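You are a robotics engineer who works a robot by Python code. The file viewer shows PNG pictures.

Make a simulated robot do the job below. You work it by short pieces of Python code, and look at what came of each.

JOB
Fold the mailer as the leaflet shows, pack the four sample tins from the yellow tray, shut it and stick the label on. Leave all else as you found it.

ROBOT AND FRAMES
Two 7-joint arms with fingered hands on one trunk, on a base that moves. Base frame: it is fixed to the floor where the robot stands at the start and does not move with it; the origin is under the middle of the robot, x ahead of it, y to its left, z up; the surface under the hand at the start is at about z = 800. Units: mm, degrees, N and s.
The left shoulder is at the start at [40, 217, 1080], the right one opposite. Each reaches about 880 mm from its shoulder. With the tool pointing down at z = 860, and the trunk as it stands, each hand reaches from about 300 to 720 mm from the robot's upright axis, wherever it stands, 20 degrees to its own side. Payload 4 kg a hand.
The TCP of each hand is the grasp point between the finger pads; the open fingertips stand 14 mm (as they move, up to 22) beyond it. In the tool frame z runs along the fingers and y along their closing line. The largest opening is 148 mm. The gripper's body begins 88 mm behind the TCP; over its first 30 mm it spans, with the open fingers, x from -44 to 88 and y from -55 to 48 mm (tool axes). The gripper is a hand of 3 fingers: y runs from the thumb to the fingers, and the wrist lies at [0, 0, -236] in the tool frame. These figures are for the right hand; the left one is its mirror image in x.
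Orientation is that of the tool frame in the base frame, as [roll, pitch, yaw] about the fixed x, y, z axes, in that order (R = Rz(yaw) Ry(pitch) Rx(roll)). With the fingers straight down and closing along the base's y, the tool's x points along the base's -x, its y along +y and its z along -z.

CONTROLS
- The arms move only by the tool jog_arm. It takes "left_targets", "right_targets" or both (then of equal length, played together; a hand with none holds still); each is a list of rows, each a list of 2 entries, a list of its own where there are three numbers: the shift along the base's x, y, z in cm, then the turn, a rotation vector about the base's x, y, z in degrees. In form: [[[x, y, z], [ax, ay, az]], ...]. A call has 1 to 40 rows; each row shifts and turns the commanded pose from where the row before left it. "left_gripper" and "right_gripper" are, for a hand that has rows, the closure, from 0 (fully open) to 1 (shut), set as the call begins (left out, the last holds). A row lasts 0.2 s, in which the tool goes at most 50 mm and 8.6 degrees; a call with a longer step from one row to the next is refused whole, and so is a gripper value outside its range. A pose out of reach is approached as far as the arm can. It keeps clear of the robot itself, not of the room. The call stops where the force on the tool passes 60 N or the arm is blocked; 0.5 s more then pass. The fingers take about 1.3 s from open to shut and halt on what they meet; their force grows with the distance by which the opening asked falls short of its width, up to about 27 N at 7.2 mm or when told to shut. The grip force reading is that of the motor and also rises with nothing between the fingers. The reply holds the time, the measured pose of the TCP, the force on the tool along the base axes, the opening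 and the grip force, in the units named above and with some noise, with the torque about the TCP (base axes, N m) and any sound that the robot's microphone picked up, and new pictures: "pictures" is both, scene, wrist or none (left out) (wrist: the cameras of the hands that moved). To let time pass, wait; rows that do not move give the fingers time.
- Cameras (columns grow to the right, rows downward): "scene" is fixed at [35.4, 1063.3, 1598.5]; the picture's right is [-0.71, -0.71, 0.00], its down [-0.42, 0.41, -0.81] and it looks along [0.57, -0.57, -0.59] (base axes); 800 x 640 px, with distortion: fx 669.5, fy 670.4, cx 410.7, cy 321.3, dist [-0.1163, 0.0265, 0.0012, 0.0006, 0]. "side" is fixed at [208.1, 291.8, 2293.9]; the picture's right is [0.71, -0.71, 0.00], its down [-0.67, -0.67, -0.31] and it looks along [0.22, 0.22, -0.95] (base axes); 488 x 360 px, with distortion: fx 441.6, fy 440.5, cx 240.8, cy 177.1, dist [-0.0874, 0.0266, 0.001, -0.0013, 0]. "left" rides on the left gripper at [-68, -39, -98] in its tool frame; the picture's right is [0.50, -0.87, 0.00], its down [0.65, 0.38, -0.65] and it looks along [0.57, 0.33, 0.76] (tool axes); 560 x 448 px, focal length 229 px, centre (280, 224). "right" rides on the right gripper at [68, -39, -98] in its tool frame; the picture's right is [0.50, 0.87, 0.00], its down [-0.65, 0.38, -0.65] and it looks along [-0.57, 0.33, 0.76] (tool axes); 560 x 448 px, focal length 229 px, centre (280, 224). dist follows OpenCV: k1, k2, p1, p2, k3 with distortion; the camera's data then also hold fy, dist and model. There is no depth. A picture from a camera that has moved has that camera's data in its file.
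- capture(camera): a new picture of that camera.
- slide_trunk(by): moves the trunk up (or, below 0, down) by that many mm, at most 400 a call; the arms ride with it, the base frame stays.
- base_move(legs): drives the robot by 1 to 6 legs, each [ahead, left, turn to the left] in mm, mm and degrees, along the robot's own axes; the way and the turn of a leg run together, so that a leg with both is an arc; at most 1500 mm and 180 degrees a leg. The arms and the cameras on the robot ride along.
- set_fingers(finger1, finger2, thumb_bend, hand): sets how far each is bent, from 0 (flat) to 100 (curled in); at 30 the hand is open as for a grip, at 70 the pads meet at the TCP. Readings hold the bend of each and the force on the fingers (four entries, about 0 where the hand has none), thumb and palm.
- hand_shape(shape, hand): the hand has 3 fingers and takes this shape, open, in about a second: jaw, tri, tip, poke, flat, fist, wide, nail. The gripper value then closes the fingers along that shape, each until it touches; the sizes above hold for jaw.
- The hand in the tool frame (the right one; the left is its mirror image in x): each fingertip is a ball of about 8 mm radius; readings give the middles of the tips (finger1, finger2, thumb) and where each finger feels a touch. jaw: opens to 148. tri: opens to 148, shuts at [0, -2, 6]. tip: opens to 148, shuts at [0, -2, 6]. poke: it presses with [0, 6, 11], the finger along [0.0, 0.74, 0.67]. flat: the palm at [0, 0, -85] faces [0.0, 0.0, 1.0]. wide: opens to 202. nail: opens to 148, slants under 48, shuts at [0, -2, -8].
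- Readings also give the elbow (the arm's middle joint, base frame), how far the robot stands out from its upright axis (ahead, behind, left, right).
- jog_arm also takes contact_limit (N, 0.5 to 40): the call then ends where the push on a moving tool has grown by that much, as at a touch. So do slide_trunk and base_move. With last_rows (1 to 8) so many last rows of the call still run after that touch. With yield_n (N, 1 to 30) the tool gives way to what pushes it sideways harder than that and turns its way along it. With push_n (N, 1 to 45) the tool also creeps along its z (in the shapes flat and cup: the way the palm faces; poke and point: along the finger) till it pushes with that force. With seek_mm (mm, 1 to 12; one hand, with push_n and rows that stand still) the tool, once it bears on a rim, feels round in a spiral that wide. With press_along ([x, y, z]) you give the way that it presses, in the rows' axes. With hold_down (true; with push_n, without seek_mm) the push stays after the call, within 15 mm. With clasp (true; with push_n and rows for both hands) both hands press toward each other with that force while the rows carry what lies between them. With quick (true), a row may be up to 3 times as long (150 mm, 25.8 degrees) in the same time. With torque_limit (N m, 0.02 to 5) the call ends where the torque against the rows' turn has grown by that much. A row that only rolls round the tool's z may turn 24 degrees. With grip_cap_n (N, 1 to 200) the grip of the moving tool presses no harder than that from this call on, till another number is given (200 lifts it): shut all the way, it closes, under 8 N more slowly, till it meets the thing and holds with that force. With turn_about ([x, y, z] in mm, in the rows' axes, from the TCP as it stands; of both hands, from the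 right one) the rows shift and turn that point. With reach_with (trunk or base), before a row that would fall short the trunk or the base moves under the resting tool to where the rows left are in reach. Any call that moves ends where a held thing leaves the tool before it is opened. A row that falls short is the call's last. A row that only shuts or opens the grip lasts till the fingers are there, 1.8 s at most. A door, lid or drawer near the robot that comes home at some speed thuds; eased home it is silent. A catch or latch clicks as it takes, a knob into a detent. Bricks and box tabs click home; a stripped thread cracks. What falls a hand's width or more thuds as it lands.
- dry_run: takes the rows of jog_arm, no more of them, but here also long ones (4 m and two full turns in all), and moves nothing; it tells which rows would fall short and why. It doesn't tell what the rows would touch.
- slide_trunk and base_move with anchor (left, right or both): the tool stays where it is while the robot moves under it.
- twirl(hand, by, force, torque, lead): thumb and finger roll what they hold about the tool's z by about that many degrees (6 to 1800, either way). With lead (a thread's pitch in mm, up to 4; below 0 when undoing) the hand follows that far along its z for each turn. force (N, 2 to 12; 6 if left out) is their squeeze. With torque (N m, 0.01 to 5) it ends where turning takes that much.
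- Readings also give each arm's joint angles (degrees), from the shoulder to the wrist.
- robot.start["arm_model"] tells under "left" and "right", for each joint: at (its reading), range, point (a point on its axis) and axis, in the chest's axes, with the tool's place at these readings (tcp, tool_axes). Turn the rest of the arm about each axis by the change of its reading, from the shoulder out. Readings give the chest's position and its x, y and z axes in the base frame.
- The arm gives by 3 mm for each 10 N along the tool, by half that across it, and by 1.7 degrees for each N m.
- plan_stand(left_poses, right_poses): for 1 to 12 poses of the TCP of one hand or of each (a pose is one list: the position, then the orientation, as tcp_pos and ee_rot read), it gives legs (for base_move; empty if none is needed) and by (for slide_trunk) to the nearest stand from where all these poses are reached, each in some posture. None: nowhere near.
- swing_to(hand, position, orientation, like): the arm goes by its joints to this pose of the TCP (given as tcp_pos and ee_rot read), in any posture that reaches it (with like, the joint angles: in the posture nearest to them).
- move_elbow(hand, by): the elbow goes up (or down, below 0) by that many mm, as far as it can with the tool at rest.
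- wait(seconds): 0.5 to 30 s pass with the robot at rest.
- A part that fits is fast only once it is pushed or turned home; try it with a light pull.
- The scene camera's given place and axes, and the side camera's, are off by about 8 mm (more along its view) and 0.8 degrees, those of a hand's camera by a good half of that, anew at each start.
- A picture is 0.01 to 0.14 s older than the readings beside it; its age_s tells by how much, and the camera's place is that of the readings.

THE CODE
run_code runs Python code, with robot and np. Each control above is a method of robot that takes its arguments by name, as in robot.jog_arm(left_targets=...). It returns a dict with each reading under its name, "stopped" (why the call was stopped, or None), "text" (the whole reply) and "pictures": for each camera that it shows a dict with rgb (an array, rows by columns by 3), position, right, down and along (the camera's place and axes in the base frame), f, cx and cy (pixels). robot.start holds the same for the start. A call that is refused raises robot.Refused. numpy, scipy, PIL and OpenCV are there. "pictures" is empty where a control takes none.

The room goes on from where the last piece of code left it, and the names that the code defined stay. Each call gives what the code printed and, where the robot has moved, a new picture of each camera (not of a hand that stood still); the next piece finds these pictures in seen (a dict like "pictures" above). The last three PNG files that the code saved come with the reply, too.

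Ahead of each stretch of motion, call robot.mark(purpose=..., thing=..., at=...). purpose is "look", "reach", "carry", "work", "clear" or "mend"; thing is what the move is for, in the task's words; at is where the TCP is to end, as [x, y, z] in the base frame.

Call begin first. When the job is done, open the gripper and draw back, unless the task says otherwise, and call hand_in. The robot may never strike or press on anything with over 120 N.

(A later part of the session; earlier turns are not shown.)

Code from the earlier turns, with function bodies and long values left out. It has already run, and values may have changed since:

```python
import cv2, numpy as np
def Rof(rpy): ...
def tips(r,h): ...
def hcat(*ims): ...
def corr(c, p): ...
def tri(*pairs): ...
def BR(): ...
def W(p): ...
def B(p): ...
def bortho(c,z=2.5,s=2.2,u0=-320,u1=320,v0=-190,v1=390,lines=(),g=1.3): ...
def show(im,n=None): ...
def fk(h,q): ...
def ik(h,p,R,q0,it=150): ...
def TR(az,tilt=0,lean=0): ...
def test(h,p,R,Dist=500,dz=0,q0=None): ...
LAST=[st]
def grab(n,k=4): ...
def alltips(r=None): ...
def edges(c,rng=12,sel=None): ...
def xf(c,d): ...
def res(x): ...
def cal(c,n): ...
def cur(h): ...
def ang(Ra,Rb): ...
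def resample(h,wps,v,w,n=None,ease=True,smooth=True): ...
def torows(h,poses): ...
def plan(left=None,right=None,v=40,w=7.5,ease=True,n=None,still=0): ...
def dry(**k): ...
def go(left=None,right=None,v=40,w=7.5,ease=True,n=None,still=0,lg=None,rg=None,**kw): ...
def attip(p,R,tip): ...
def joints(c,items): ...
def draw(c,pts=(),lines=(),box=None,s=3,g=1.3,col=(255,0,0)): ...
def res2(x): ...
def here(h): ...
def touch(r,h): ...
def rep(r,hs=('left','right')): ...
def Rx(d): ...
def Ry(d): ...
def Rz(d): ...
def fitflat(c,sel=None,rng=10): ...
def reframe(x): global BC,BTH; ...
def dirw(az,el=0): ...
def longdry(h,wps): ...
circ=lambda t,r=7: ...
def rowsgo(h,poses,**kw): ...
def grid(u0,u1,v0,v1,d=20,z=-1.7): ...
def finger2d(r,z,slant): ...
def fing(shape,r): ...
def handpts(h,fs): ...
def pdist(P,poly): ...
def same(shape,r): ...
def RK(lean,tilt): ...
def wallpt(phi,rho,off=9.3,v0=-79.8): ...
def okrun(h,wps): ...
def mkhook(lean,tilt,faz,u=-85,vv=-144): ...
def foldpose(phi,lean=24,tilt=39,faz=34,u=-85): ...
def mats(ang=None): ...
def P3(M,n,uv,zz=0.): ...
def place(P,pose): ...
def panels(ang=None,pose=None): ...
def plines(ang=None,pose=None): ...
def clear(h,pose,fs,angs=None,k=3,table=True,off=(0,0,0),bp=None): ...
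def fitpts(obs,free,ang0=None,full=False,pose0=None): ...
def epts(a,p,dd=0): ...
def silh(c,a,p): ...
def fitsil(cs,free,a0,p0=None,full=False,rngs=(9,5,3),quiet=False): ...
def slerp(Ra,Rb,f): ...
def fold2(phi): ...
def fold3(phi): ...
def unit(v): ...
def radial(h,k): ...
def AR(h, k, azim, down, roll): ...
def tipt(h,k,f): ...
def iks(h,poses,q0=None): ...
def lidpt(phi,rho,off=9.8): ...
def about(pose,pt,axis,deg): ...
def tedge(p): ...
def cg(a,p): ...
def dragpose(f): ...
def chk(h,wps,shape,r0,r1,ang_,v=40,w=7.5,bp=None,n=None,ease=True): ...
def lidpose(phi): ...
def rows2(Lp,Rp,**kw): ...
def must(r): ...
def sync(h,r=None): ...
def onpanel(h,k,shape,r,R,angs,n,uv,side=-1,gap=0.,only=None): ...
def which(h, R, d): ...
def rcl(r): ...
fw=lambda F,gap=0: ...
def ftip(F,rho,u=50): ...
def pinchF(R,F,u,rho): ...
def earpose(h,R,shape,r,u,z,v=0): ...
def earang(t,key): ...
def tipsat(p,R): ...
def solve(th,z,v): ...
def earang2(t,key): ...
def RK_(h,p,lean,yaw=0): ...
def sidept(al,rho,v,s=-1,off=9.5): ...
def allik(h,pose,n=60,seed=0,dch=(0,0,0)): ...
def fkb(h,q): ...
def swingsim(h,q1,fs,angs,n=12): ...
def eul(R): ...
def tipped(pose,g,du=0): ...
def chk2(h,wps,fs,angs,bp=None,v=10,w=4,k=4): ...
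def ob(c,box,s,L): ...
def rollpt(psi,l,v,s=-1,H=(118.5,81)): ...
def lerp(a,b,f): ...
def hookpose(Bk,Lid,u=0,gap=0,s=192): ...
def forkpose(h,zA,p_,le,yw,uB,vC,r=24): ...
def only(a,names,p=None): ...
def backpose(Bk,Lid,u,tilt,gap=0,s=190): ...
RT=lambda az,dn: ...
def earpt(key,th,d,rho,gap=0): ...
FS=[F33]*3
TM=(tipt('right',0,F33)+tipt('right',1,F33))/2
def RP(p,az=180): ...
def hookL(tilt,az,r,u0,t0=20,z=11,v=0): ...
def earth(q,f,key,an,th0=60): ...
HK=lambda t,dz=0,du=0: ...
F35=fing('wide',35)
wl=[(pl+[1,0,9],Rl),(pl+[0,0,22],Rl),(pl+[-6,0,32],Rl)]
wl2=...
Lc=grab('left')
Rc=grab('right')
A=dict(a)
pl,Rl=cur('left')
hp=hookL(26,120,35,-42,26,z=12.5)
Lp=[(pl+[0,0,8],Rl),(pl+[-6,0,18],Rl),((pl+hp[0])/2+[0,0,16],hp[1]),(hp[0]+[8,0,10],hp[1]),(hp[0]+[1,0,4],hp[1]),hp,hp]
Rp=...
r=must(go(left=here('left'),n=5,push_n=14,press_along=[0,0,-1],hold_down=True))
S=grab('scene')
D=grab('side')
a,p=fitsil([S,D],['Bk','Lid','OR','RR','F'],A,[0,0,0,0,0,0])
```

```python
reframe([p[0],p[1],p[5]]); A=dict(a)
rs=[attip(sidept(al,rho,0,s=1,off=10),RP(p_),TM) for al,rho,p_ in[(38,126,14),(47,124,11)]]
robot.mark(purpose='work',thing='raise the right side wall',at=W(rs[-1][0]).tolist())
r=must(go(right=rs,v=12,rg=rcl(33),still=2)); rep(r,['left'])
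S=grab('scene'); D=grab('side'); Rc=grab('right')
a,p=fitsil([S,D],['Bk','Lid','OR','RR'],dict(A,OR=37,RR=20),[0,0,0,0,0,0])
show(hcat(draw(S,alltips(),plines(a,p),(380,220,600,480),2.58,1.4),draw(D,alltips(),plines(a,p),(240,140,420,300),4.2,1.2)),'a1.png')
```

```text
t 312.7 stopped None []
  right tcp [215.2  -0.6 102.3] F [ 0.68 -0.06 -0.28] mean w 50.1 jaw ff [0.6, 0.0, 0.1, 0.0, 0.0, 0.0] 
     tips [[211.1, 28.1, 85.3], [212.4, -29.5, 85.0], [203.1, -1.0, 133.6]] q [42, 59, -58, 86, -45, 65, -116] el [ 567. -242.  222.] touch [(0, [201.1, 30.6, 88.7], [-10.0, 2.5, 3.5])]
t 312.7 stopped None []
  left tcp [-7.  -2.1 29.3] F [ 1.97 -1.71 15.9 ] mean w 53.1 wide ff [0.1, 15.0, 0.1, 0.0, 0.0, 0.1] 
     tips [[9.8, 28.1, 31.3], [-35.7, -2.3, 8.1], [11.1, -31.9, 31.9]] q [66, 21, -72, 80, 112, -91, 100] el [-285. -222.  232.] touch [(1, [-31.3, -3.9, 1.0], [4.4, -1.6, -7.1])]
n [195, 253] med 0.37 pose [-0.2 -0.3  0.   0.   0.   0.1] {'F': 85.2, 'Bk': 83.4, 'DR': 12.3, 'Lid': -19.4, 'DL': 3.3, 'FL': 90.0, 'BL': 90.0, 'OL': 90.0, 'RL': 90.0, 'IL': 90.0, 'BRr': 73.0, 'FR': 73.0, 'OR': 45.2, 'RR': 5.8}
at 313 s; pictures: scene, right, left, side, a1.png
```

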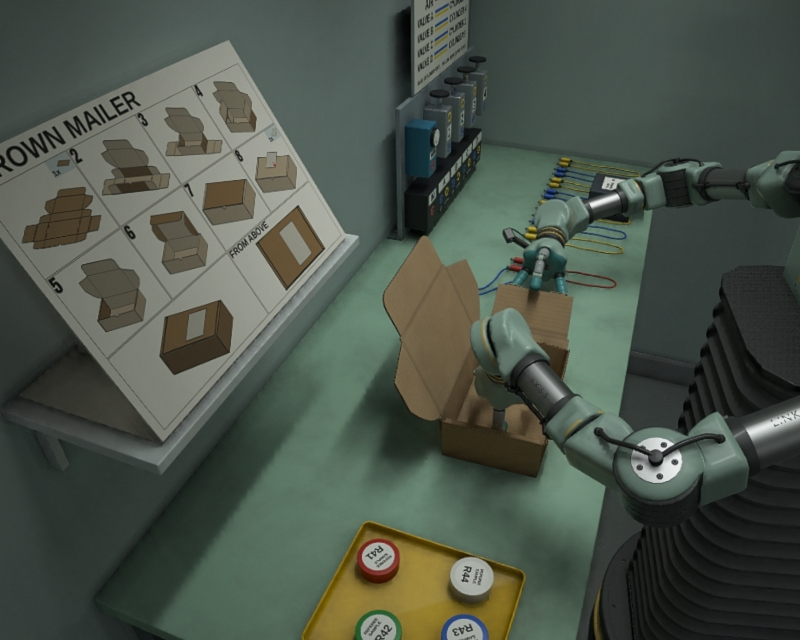

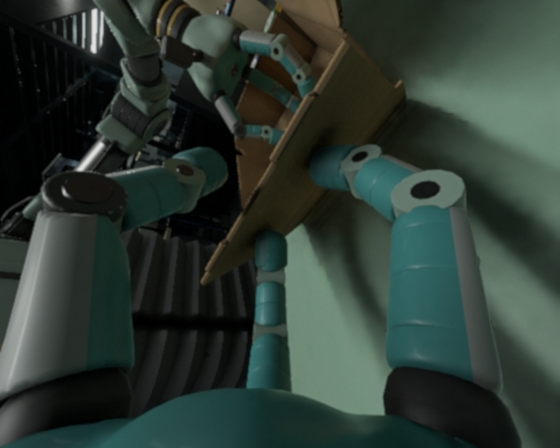

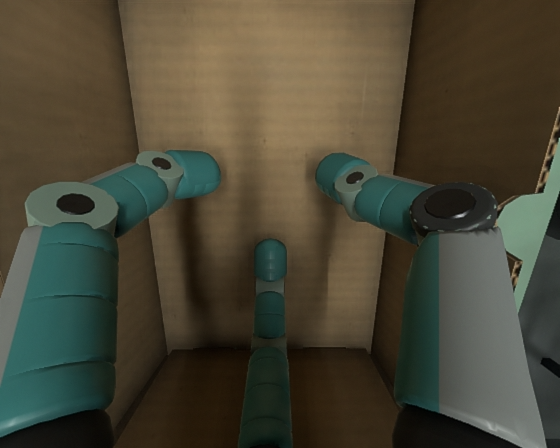

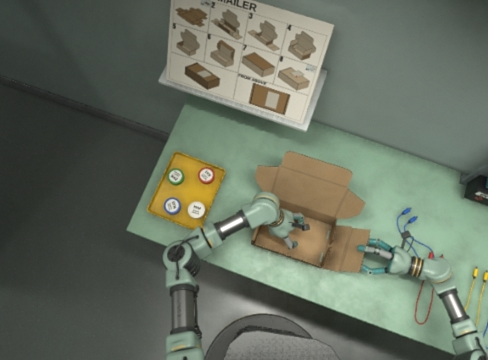

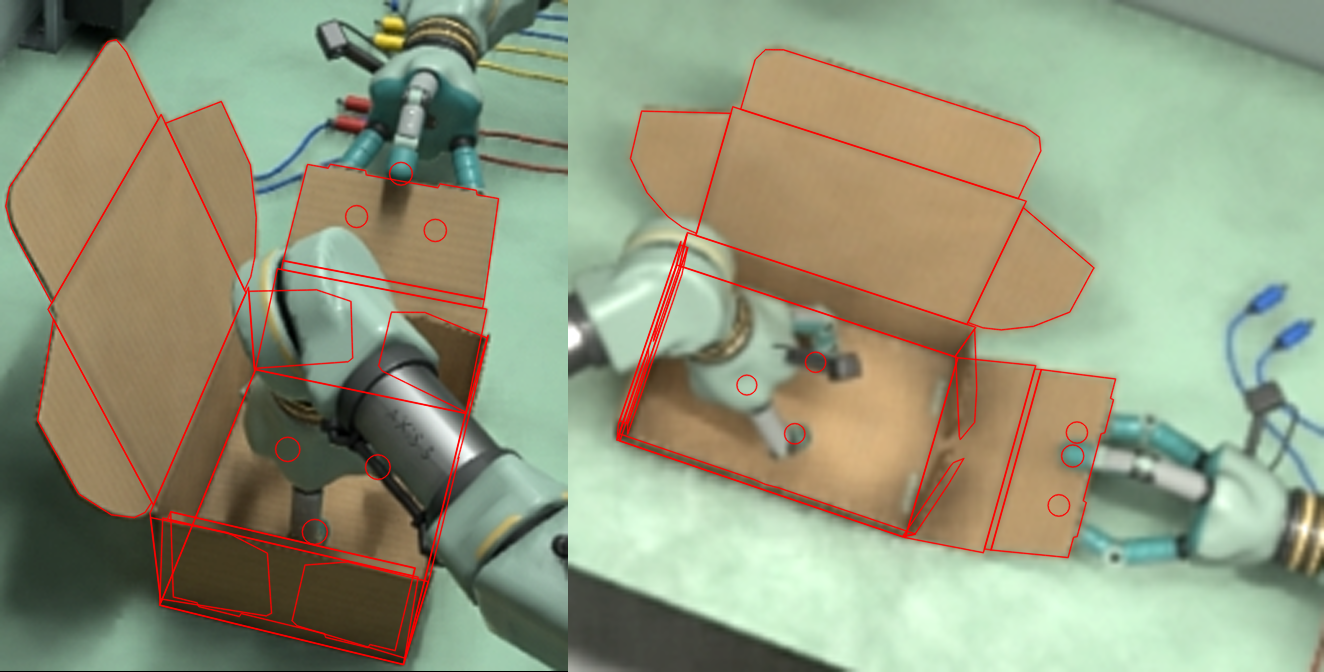

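```python
rs=[attip(sidept(al,rho,0,s=1,off=10),RP(p_),TM) for al,rho,p_ in[(60,123,7),(73,121,3),(84,118,-1)]]+[attip([u,0,z],RP(p_),TM) for u,z,p_ in[(134,108,-2),(132,90,-1),(131.5,66,4)]]
print(okrun('right',rs))
robot.mark(purpose='work',thing='raise the right side wall upright',at=W(rs[-1][0]).tolist())
r=must(go(right=rs,v=15,rg=rcl(33),still=2)); rep(r,['left'])
S=grab('scene'); D=grab('side'); Rc=grab('right')
a,p=fitsil([S,D],['Bk','Lid','OR','RR'],dict(A,OR=88,RR=8,FR=90,BRr=90),[0,0,0,0,0,0])
show(hcat(draw(S,alltips(),plines(a,p),(380,220,600,480),2.58,1.4),draw(Rc,alltips(),only(a,['OR','RR','IR'],p),None,1.5,1.4)),'a1.png')
```

```text
OK
t 315.6 stopped None []
  right tcp [135.7  -0.1  83. ] F [0.8  0.1  0.07] mean w 50.1 jaw ff [0.0, 0.0, 0.0, 0.1, 0.9, 0.0] 
     tips [[130.6, 28.1, 65.8], [130.9, -29.0, 66.0], [127.4, -0.7, 115.6]] q [39, 48, -58, 84, -42, 59, -118] el [ 523. -224.  174.] touch [(2, [118.6, 0.7, 117.6], [-8.9, 1.4, 2.0])]
t 315.6 stopped None []
  left tcp [-7.2 -1.5 30.3] F [ 1.28 -0.33 14.03] mean w 53.4 wide ff [0.1, 13.4, 0.1, 0.0, 0.0, 0.0] 
     tips [[9.7, 28.6, 32.3], [-36.6, -0.3, 8.3], [10.9, -31.3, 32.6]] q [66, 21, -72, 80, 112, -91, 100] el [-281. -225.  234.] touch [(1, [-33.4, -0.9, 0.8], [3.2, -0.7, -7.5])]
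n [192, 245] med 0.47 pose [-3.8  0.7  0.   0.   0.  -0. ] {'F': 85.2, 'Bk': 83.2, 'DR': 12.3, 'Lid': -18.7, 'DL': 3.3, 'FL': 90.0, 'BL': 90.0, 'OL': 90.0, 'RL': 90.0, 'IL': 90.0, 'BRr': 90.0, 'FR': 90.0, 'OR': 83.8, 'RR': 12.9}
at 316 s; pictures: scene, right, side, a1.png
```

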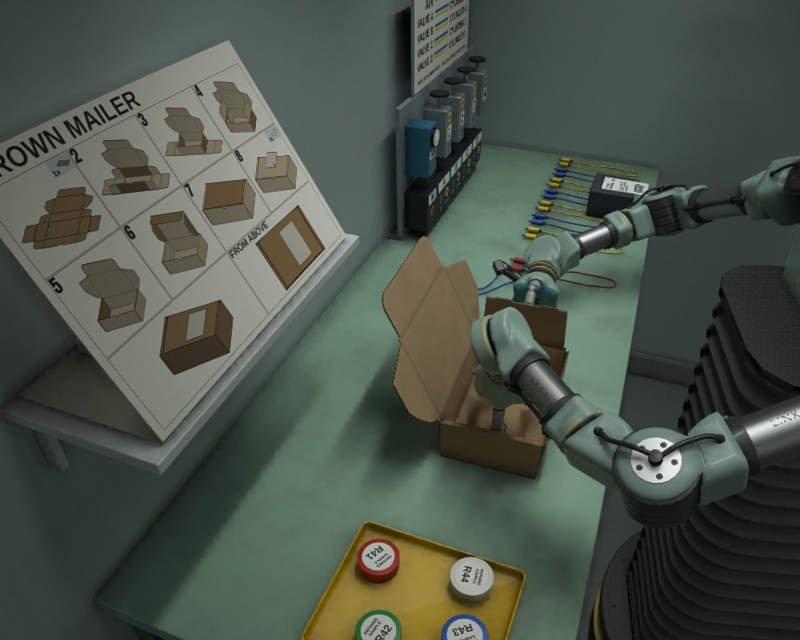

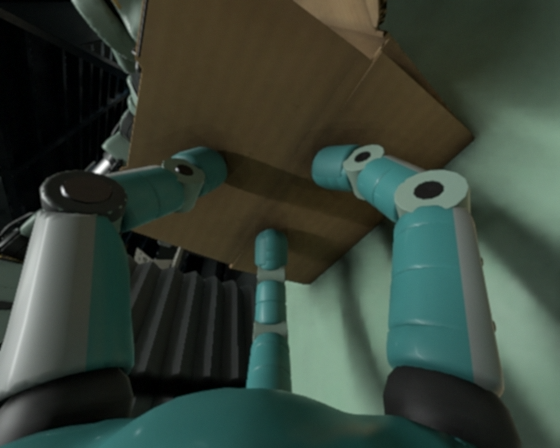

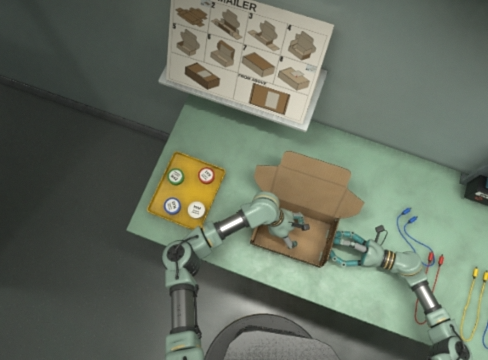

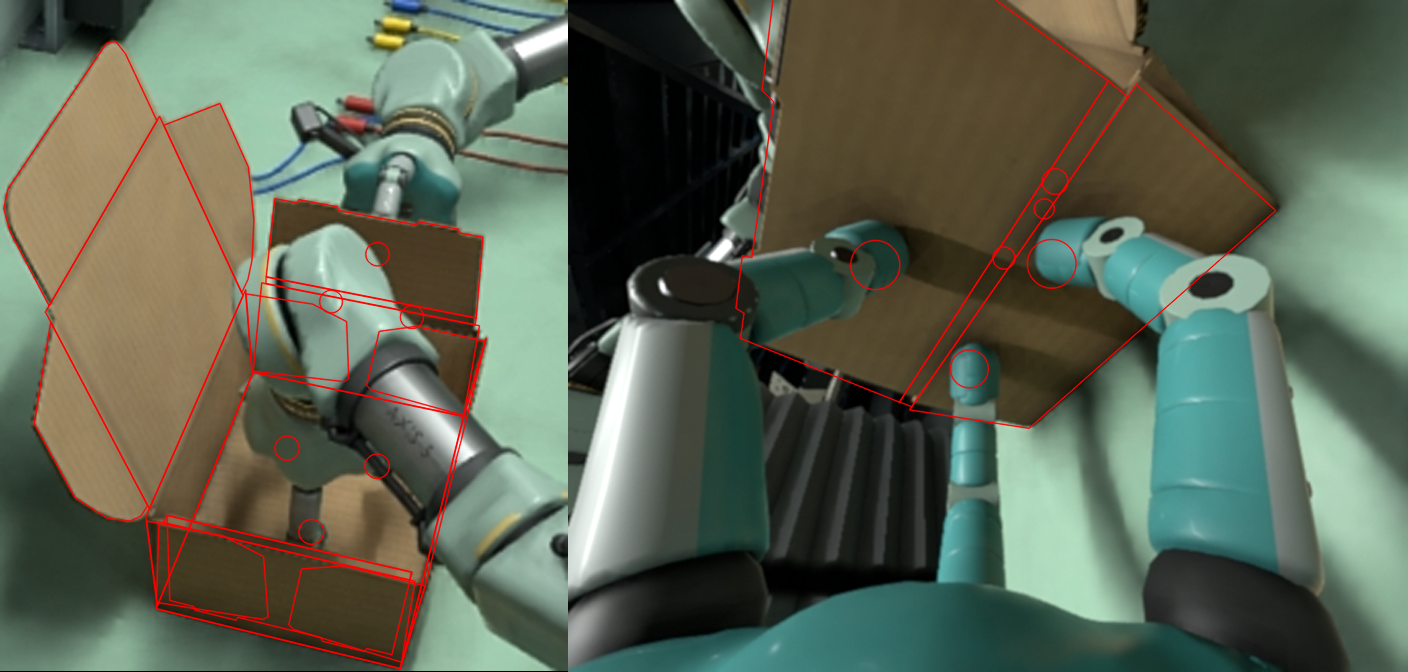

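```python
reframe([p[0]*0.8,p[1],p[5]]); A=dict(a,OR=90); sync('right')
ro=[attip([u,0,z],RP(p_),TM) for u,z,p_ in[(131.5,67,12),(130.5,68,25),(130.5,68,42),(130.5,68,60)]]
print(okrun('right',ro))
robot.mark(purpose='work',thing='roll the right inner wall over the ears',at=W(ro[-1][0]).tolist())
r=must(go(right=ro,v=12,w=5.5,rg=rcl(33),still=2)); rep(r,['left'])
S=grab('scene'); D=grab('side'); Rc=grab('right')
a,p=fitsil([S,D],['Bk','Lid'],dict(A,OR=90,RR=45,IR=35),[0,0,0,0,0,0])
show(hcat(draw(S,alltips(),plines(a,p),(380,220,600,480),2.58,1.4),draw(Rc,alltips(),only(a,['OR','RR','IR'],p),None,1.5,1.4)),'a1.png')
```

```text
OK
t 318.9 stopped None []
  right tcp [117.5   0.3  82.3] F [-0.39  0.42  2.58] mean w 51.0 jaw ff [0.0, 0.0, 0.0, 0.0, 3.0, 0.0] 
     tips [[129.1, 28.5, 68.7], [129.5, -27.3, 69.5], [85.8, -0.0, 93.6]] q [88, 44, -102, 102, -97, 58, -41] el [ 480. -126.  352.] touch [(2, [78.8, -1.7, 87.6], [-7.0, -1.6, -6.0])]
t 318.9 stopped None []
  left tcp [-5.5 -1.6 29.8] F [-1.34  0.86 14.84] mean w 52.6 wide ff [0.0, 14.3, 0.0, 0.0, 0.0, 0.0] 
     tips [[11.4, 28.5, 31.8], [-33.7, -2.2, 8.8], [12.7, -31.4, 32.0]] q [66, 21, -72, 80, 112, -91, 100] el [-282. -227.  233.] touch [(1, [-30.2, -0.6, 2.1], [3.5, 1.7, -6.7])]
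n [175, 246] med 0.55 pose [-0.6 -0.1  0.   0.   0.  -0. ] {'F': 85.2, 'Bk': 83.2, 'DR': 12.3, 'Lid': -18.7, 'DL': 3.3, 'FL': 90.0, 'BL': 90.0, 'OL': 90.0, 'RL': 90.0, 'IL': 90.0, 'BRr': 90.0, 'FR': 90.0, 'OR': 90.0, 'RR': 45.0, 'IR': 35.0}
at 319 s; pictures: scene, right, side, a1.png
```

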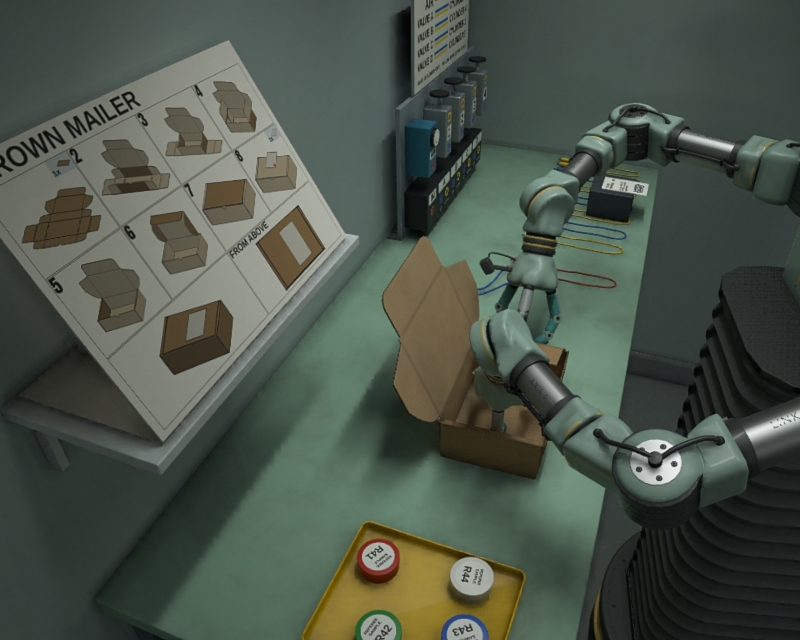

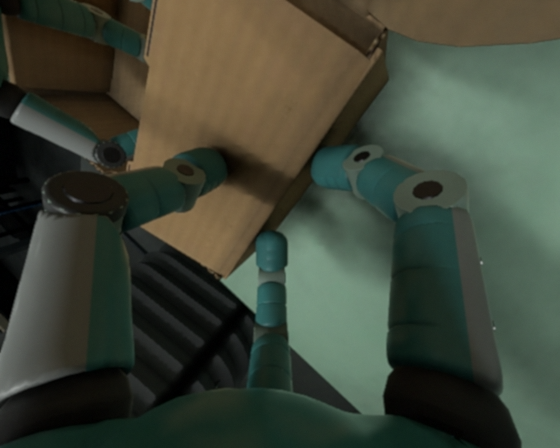

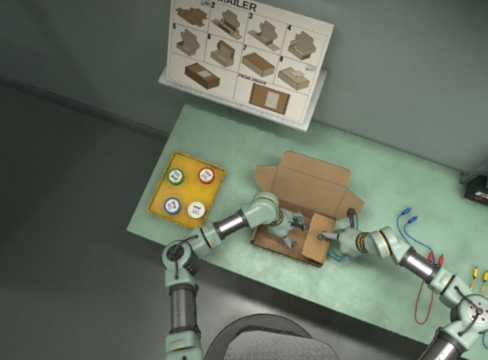

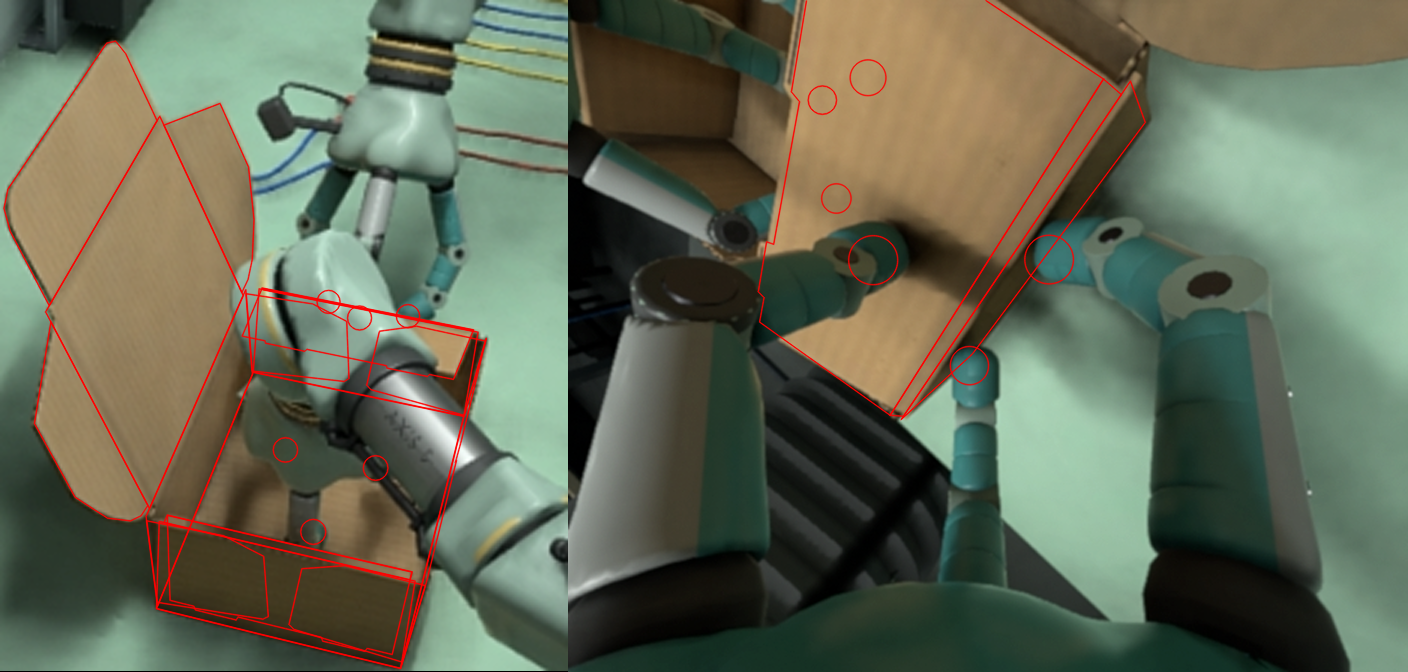

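```python
ro=[attip([u,0,z],RP(p_),TM) for u,z,p_ in[(130,67,74),(130,60,86),(130,46,90),(130,17.5,90)]]
print(okrun('right',ro))
robot.mark(purpose='work',thing='roll the right inner wall down over the ears',at=W(ro[-1][0]).tolist())
r=must(go(right=ro,v=8,w=5.5,rg=rcl(33),still=2)); rep(r,['left'])
S=grab('scene'); D=grab('side'); Rc=grab('right'); Lc=grab('left')
a,p=fitsil([S,D],['Bk','Lid'],dict(A,OR=90,RR=90,IR=70),[0,0,0,0,0,0])
show(hcat(draw(S,alltips(),plines(a,p),(380,220,600,480),2.58,1.4),draw(Rc,alltips(),only(a,['OR','RR','IR'],p),None,1.5,1.4)),'a1.png')
```

```text
OK
t 322.0 stopped None []
  right tcp [112.6   0.2  24. ] F [-1.13 -0.24  1.55] mean w 51.5 jaw ff [0.1, 0.1, 0.0, 0.1, 1.8, 0.0] 
     tips [[129.5, 28.3, 17.8], [129.3, -27.5, 19.1], [79.5, -0.1, 18.0]] q [94, 22, -117, 92, -108, 76, -33] el [355. -87. 376.] touch [(2, [85.8, 0.2, 16.5], [6.3, 0.4, -1.5])]
t 322.0 stopped None []
  left tcp [-6.6 -1.5 29.2] F [ 0.35  0.7  14.28] mean w 53.3 wide ff [0.0, 14.3, 0.0, 0.0, 0.0, 0.0] 
     tips [[10.3, 28.6, 31.2], [-34.7, -2.1, 8.2], [11.6, -31.3, 31.5]] q [66, 21, -72, 80, 112, -91, 100] el [-282. -227.  233.] touch [(1, [-32.1, -1.3, 1.0], [2.6, 0.8, -7.2])]
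n [173, 225] med 0.43 pose [-0.7  0.3  0.   0.   0.   0.1] {'F': 85.2, 'Bk': 83.8, 'DR': 12.3, 'Lid': -18.9, 'DL': 3.3, 'FL': 90.0, 'BL': 90.0, 'OL': 90.0, 'RL': 90.0, 'IL': 90.0, 'BRr': 90.0, 'FR': 90.0, 'OR': 90.0, 'RR': 90.0, 'IR': 70.0}
at 322 s; pictures: scene, right, side, a1.png
```

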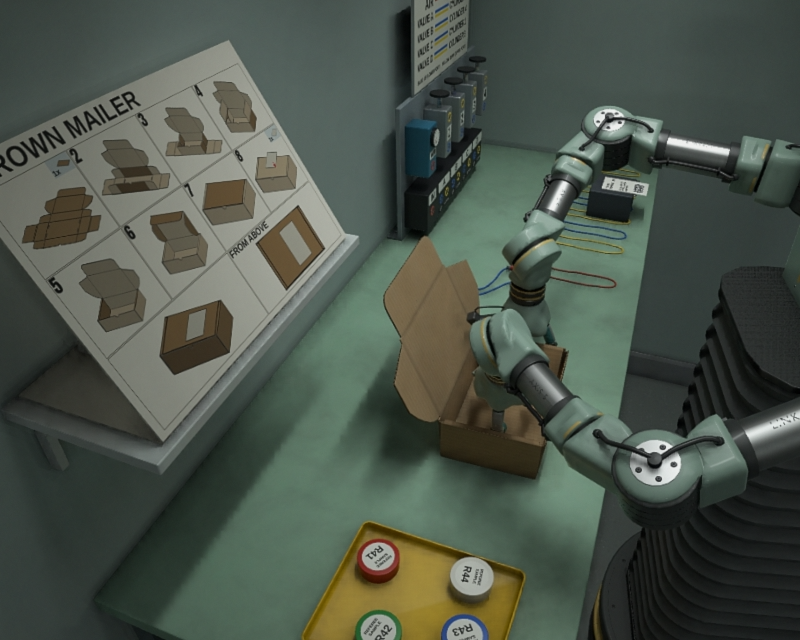

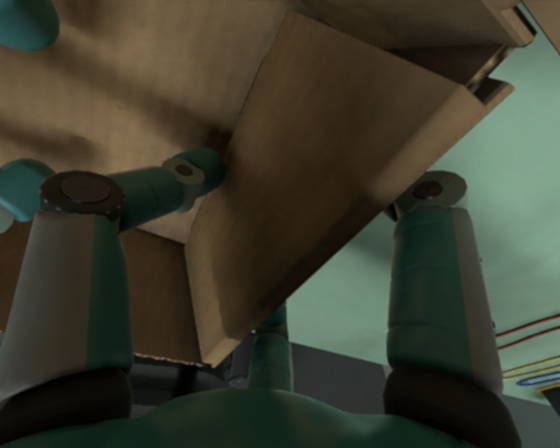

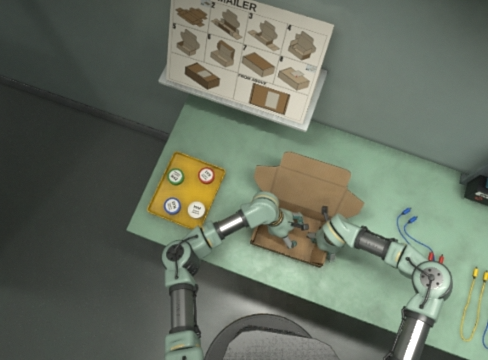

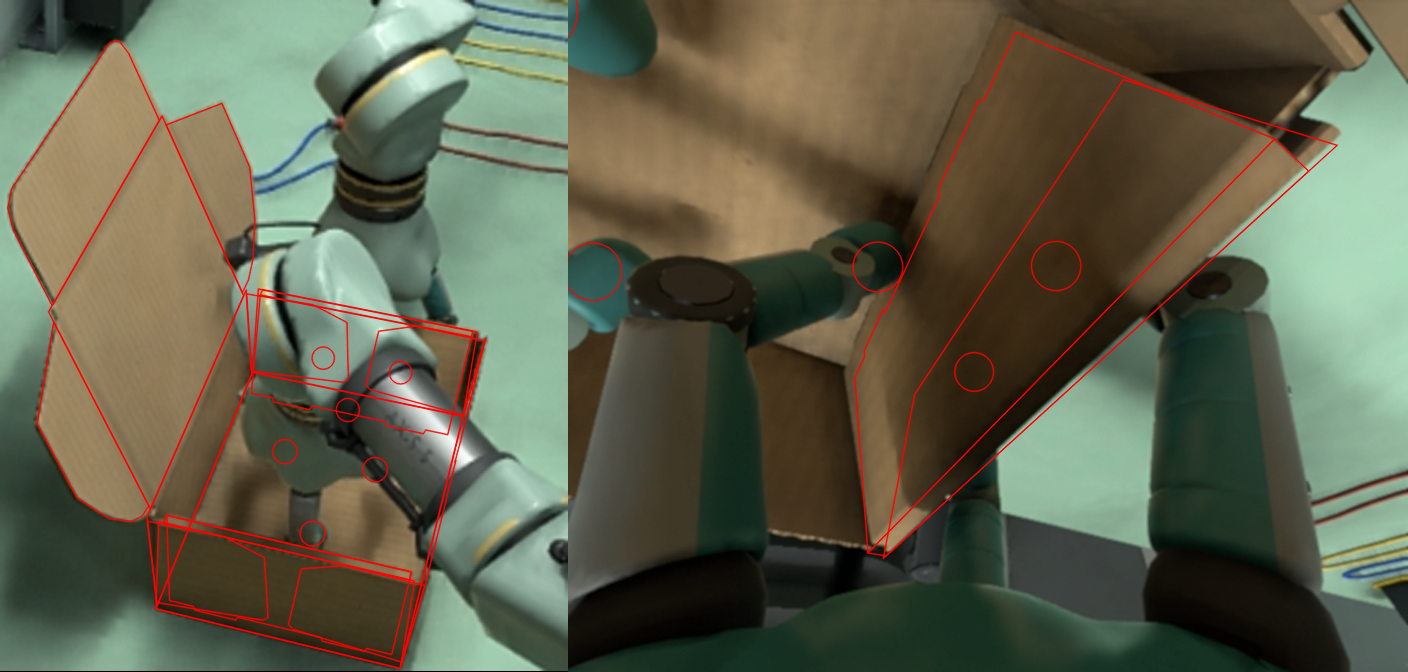

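```python
p0,R0=cur('right'); print(p0)
robot.mark(purpose='work',thing='press the right inner wall out till its tabs click',at=W(p0+[7,0,-1]).tolist())
r=go(right=[(p0+[7,0,-1],R0)],n=6,still=8,ease=False,rg=1.0,grip_cap_n=200); rep(r,['left'])
print(r['right_bend'],r['right_finger_force'])
Rc=grab('right')
show(draw(Rc,alltips(),only(dict(A,OR=90,RR=90,IR=90),['OR','RR','IR'],p),None,2,1.5),'a1.png')
```

```text
[113.51   0.    23.53]
t 325.4 stopped None []
  right tcp [121.3   1.5  21.2] F [ 2.41 -1.24  0.32] mean w 20.9 jaw ff [0.0, 0.1, 0.1, 0.0, 15.5, 0.0] 
     tips [[123.0, 10.0, 20.4], [122.8, 1.8, 17.2], [103.5, 1.8, 18.8]] q [94, 23, -117, 92, -108, 76, -33] el [361. -86. 376.] touch [(2, [108.5, 1.8, 19.5], [5.0, 0.0, 0.7])]
t 325.4 stopped None []
  left tcp [-5.5 -0.3 30.6] F [-0.38  0.82 15.05] mean w 54.2 wide ff [0.0, 14.7, 0.0, 0.0, 0.1, 0.0] 
     tips [[11.4, 29.8, 32.6], [-36.4, -0.0, 9.2], [12.6, -30.1, 32.8]] q [66, 21, -72, 80, 112, -91, 100] el [-282. -223.  234.] touch [(1, [-32.9, 0.8, 0.9], [3.5, 0.8, -8.3])]
[71.0, 73.0, 62.0] 27.4
at 325 s; pictures: scene, right, side, a1.png
```

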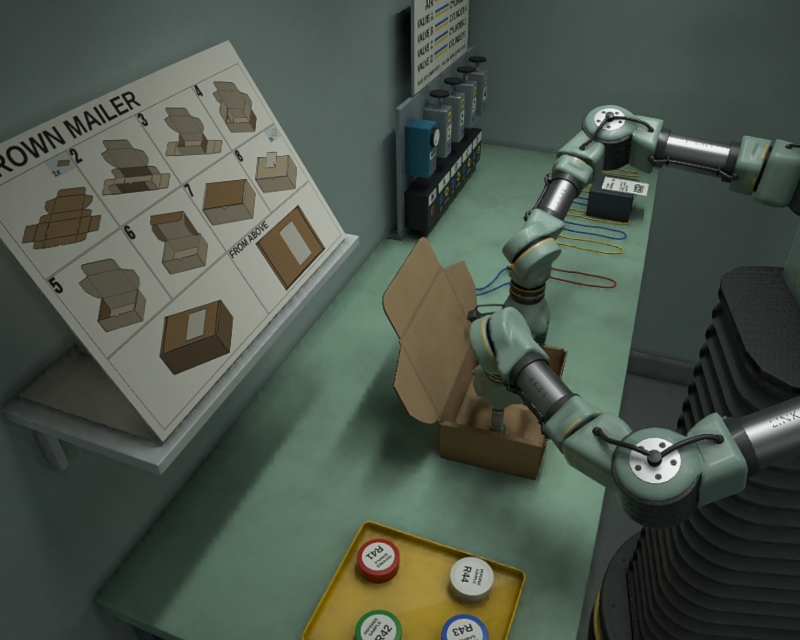

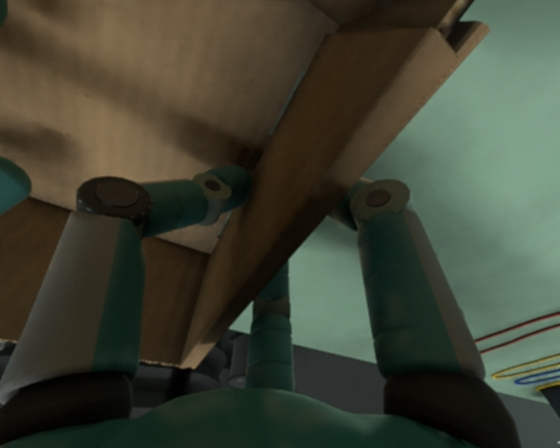

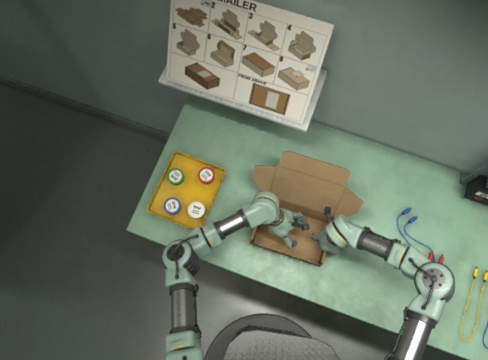

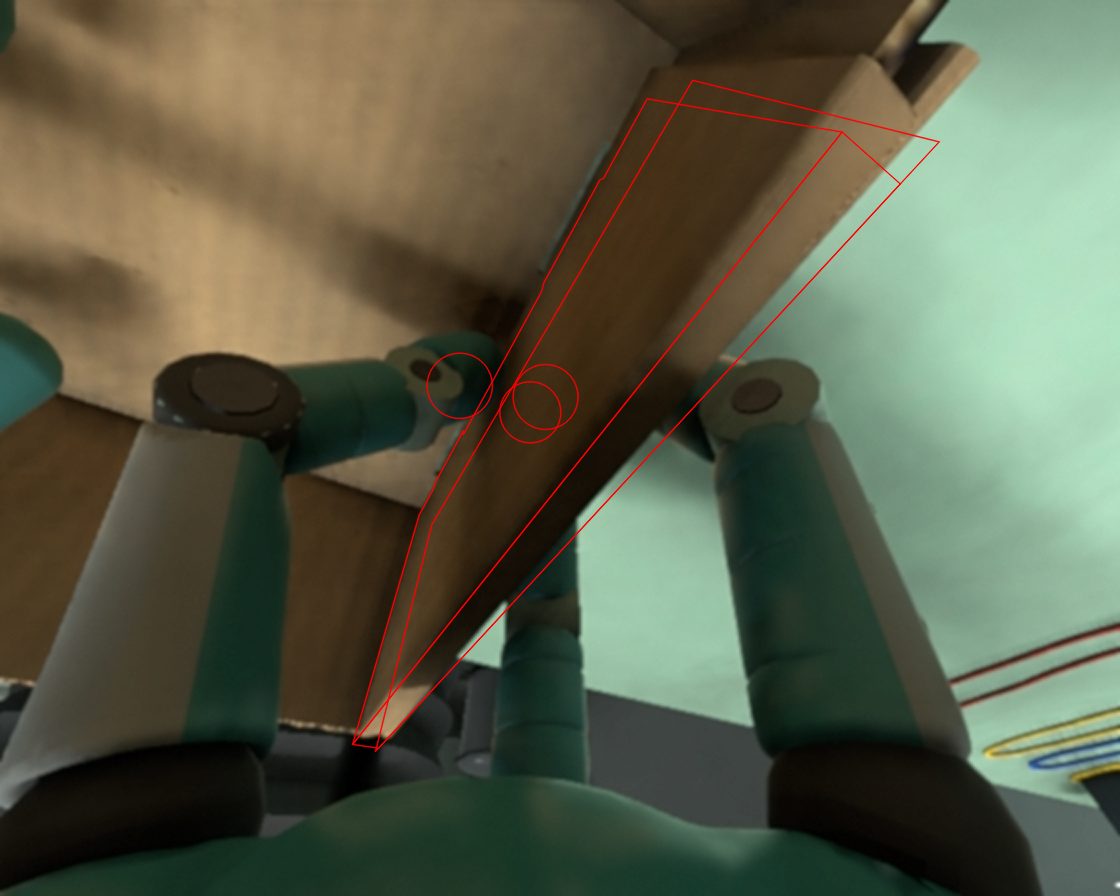

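```python
print(LAST[0]['text'][-400:])
sync('right'); p0,R0=cur('right')
q=about((p0,R0),[124,3,18],[0,1,0],-7)
print(q[0],(q[0]+q[1]@np.array(LAST[0]['right_fingertips'])[2]).round(1))
robot.mark(purpose='work',thing='press the right inner wall down till its tabs click',at=W(q[0]).tolist())
r=go(right=[q],n=4,still=5,ease=False,push_n=22,press_along=[0,0,-1]); rep(r,['left'])
Rc=grab('right')
show(draw(Rc,alltips(),only(dict(A,OR=90,RR=90,IR=90),['OR','RR','IR'],p),None,2,1.5),'a1.png')
```

```text
94.3, 23.4, -117.0, 92.2, -108.5, 76.4, -33.2]
right_elbow: [586.5, 18.6, 1178.5]
right joints allow a turn about the tool's z of: [240.0, -140.0]
trunk travel left (down, up): [-339.0, 167.0]
robot x, y, heading: [73.2, 50.7, 37.2]
stands out: [617.0, 276.0, 395.0, 414.0]
chest position: [78.0, 58.2, 1166.6]
chest axes: [[0.7981, 0.6026, -0.0036], [-0.6026, 0.7981, 0.0008], [0.0033, 0.0016, 1.0]]
[120.22   1.57  20.74] [102.8   1.9  16.2]
t 327.8 stopped None []
  right tcp [118.4   2.6  20.2] F [ 6.71 -3.7  21.51] mean w 19.1 jaw ff [0.1, 0.0, 0.0, 0.1, 21.6, 0.0] 
     tips [[123.7, 12.1, 18.8], [122.4, 3.6, 15.9], [103.5, 3.0, 17.5]] q [95, 18, -120, 88, -109, 81, -34] el [326. -85. 381.] touch [(2, [107.8, 2.5, 15.8], [4.3, -0.5, -1.7])]
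t 327.8 stopped None []
  left tcp [-7.7 -2.1 29.2] F [-2.32  2.29 12.63] mean w 53.8 wide ff [0.0, 12.8, 0.0, 0.0, 0.1, 0.1] 
     tips [[9.2, 28.0, 31.2], [-37.1, -2.2, 7.5], [10.5, -31.9, 31.4]] q [66, 21, -72, 80, 112, -91, 100] el [-281. -226.  233.] touch [(1, [-33.8, -2.2, 1.2], [3.3, -0.0, -6.3])]
at 328 s; pictures: scene, right, side, a1.png
```

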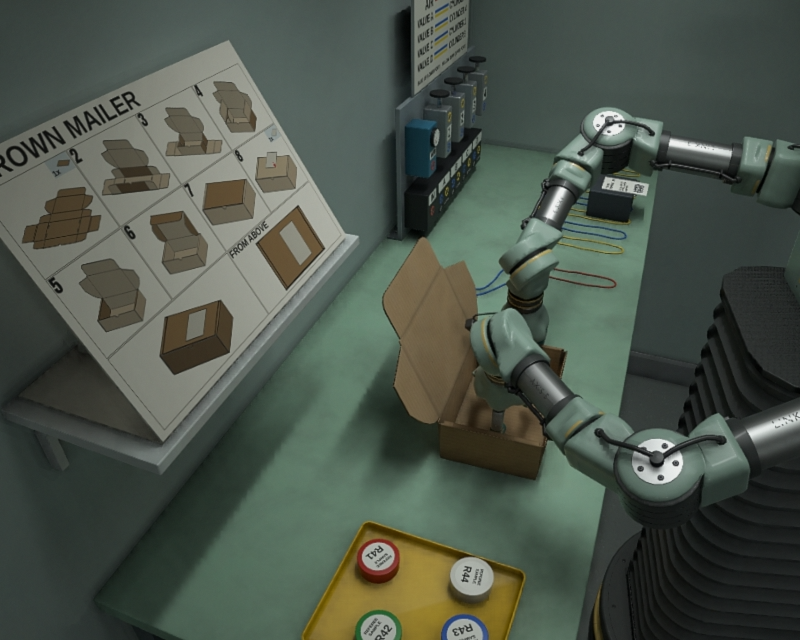

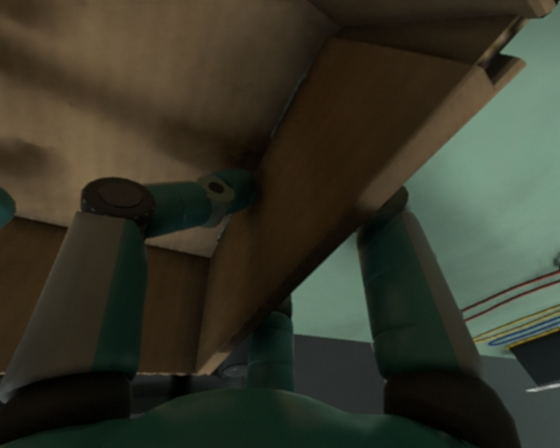

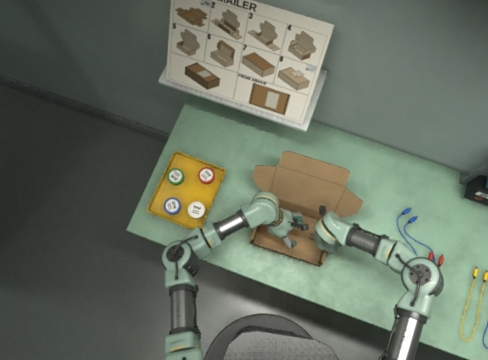

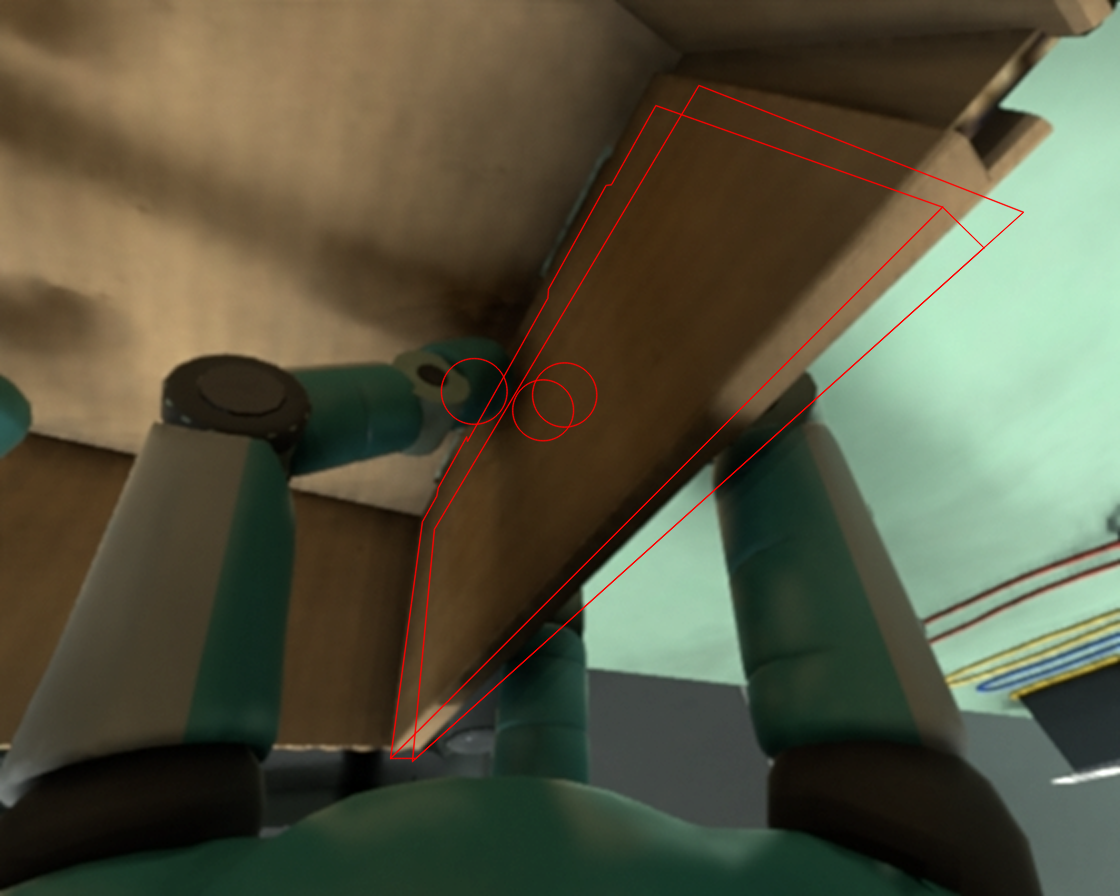

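```python
Rc=grab('right',10); S=grab('scene',8); D=grab('side',8)
def zoom(c,box,s,g=1.5,gam=1.0):
    x0,y0,x1,y1=box; im=cv2.resize(c['rgb'][y0:y1,x0:x1].astype(np.float32),None,fx=s,fy=s,interpolation=cv2.INTER_CUBIC)
    return (255*np.clip(im*g/255,0,1)**gam).astype(np.uint8)
show(hcat(zoom(Rc,(240,20,370,180),6,2.6,.8),zoom(Rc,(170,200,270,400),4.8,2.6,.8)),'a1.png')
show(hcat(zoom(Rc,(420,0,560,130),6,1.6,.8),zoom(S,(520,330,590,420),8.66,1.6,.8)),'a2.png')
```

```text
at 328 s; pictures: a1.png, a2.png
```

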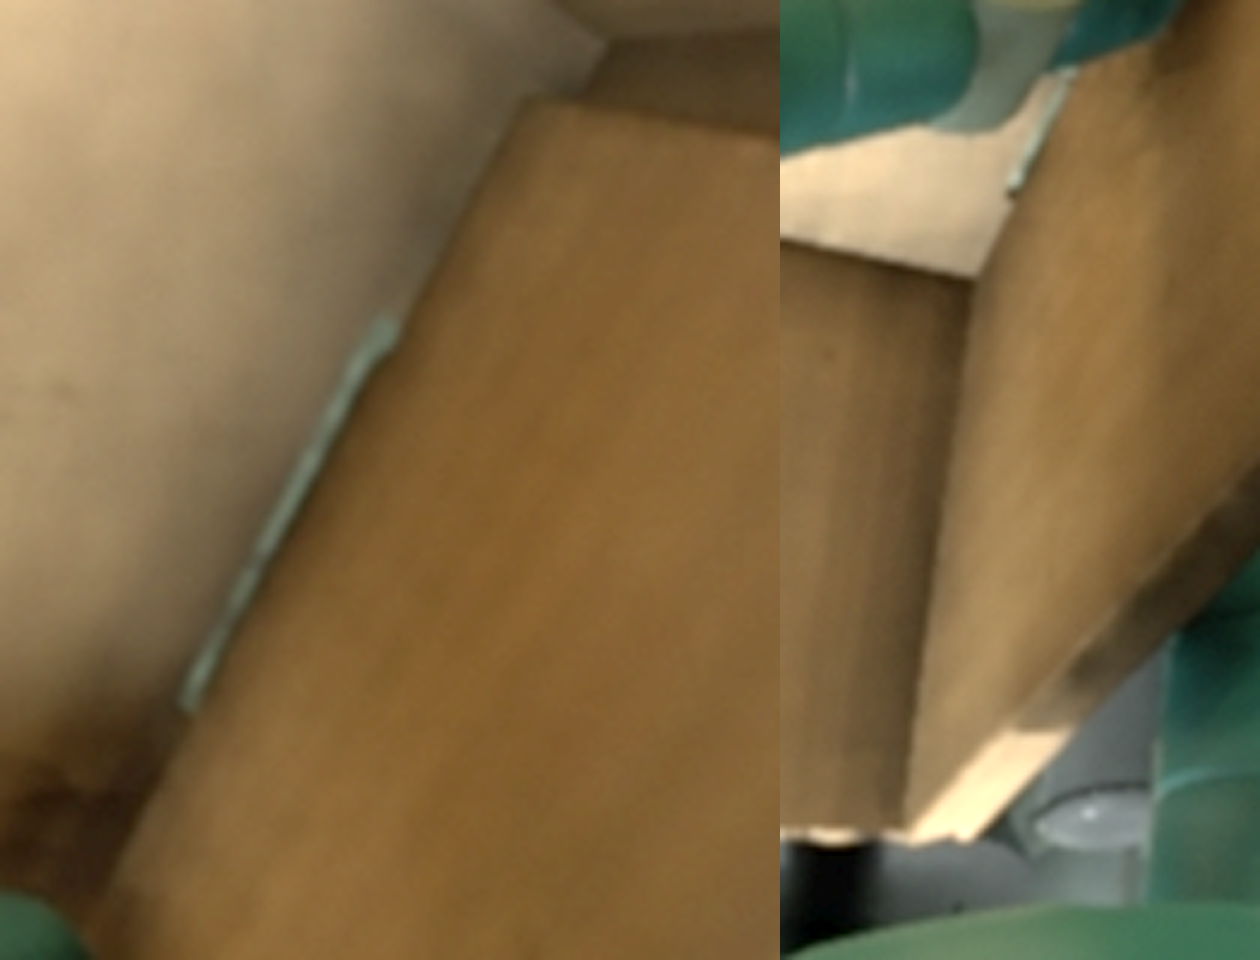

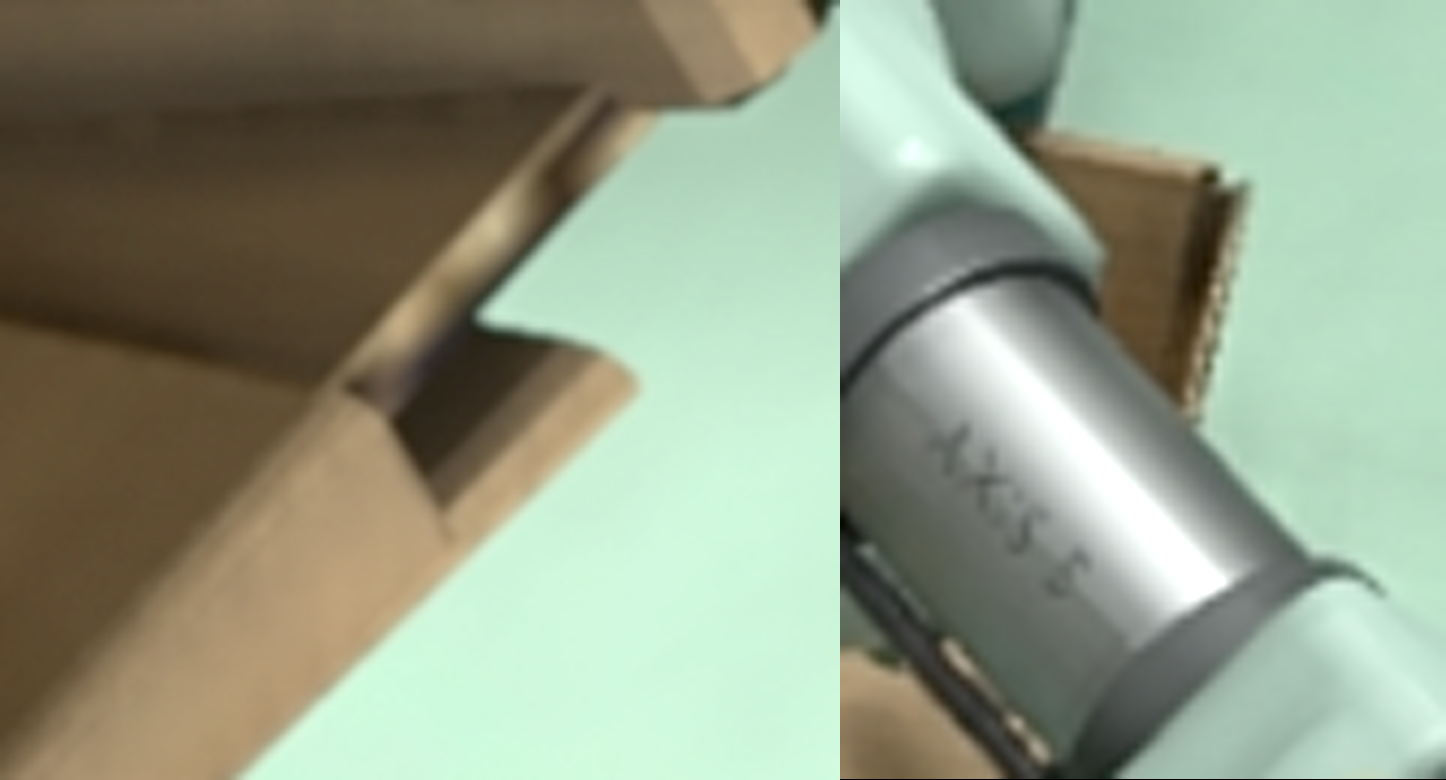

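```python
sync('right'); p0,R0=cur('right'); print(p0)
q=(np.array([118,2.5,23.]),RP(92))
robot.mark(purpose='work',thing='right inner wall (ease the squeeze so that the tabs can drop)',at=W(q[0]).tolist())
r=go(right=[q],n=3,still=3,ease=False,rg=rcl(20)); rep(r,['left'])
Rc=grab('right',8)
show(hcat(zoom(Rc,(150,0,400,300),3.2,2.2,.8),zoom(Rc,(400,0,560,160),6,1.6,.8)),'a1.png')
```

```text
[117.83   3.21  14.11]
t 329.2 stopped None []
  right tcp [120.5   0.6  19. ] F [ 1.69  0.24 -1.24] mean w 24.3 jaw ff [1.9, 2.3, 0.0, 0.0, 0.9, 0.0] 
     tips [[127.1, 12.7, 15.6], [126.7, -1.2, 14.1], [103.7, -0.1, 18.0]] q [94, 23, -117, 92, -108, 76, -34] el [358. -89. 378.] touch [(0, [121.3, 10.9, 16.3], [-5.8, -1.9, 0.8]), (1, [121.9, 0.6, 14.3], [-4.7, 1.7, 0.2]), (2, [109.1, 0.3, 17.9], [5.4, 0.4, -0.2])]
t 329.2 stopped None []
  left tcp [-7.5  0.  29. ] F [-3.64  1.99 14.43] mean w 53.5 wide ff [0.1, 14.7, 0.0, 0.0, 0.1, 0.0] 
     tips [[9.4, 30.2, 31.0], [-36.3, -0.3, 8.9], [10.7, -29.7, 31.1]] q [66, 21, -72, 80, 112, -91, 100] el [-284. -223.  231.] touch [(1, [-32.8, 1.0, 0.9], [3.4, 1.3, -8.0])]
at 329 s; pictures: scene, right, side, a1.png
```

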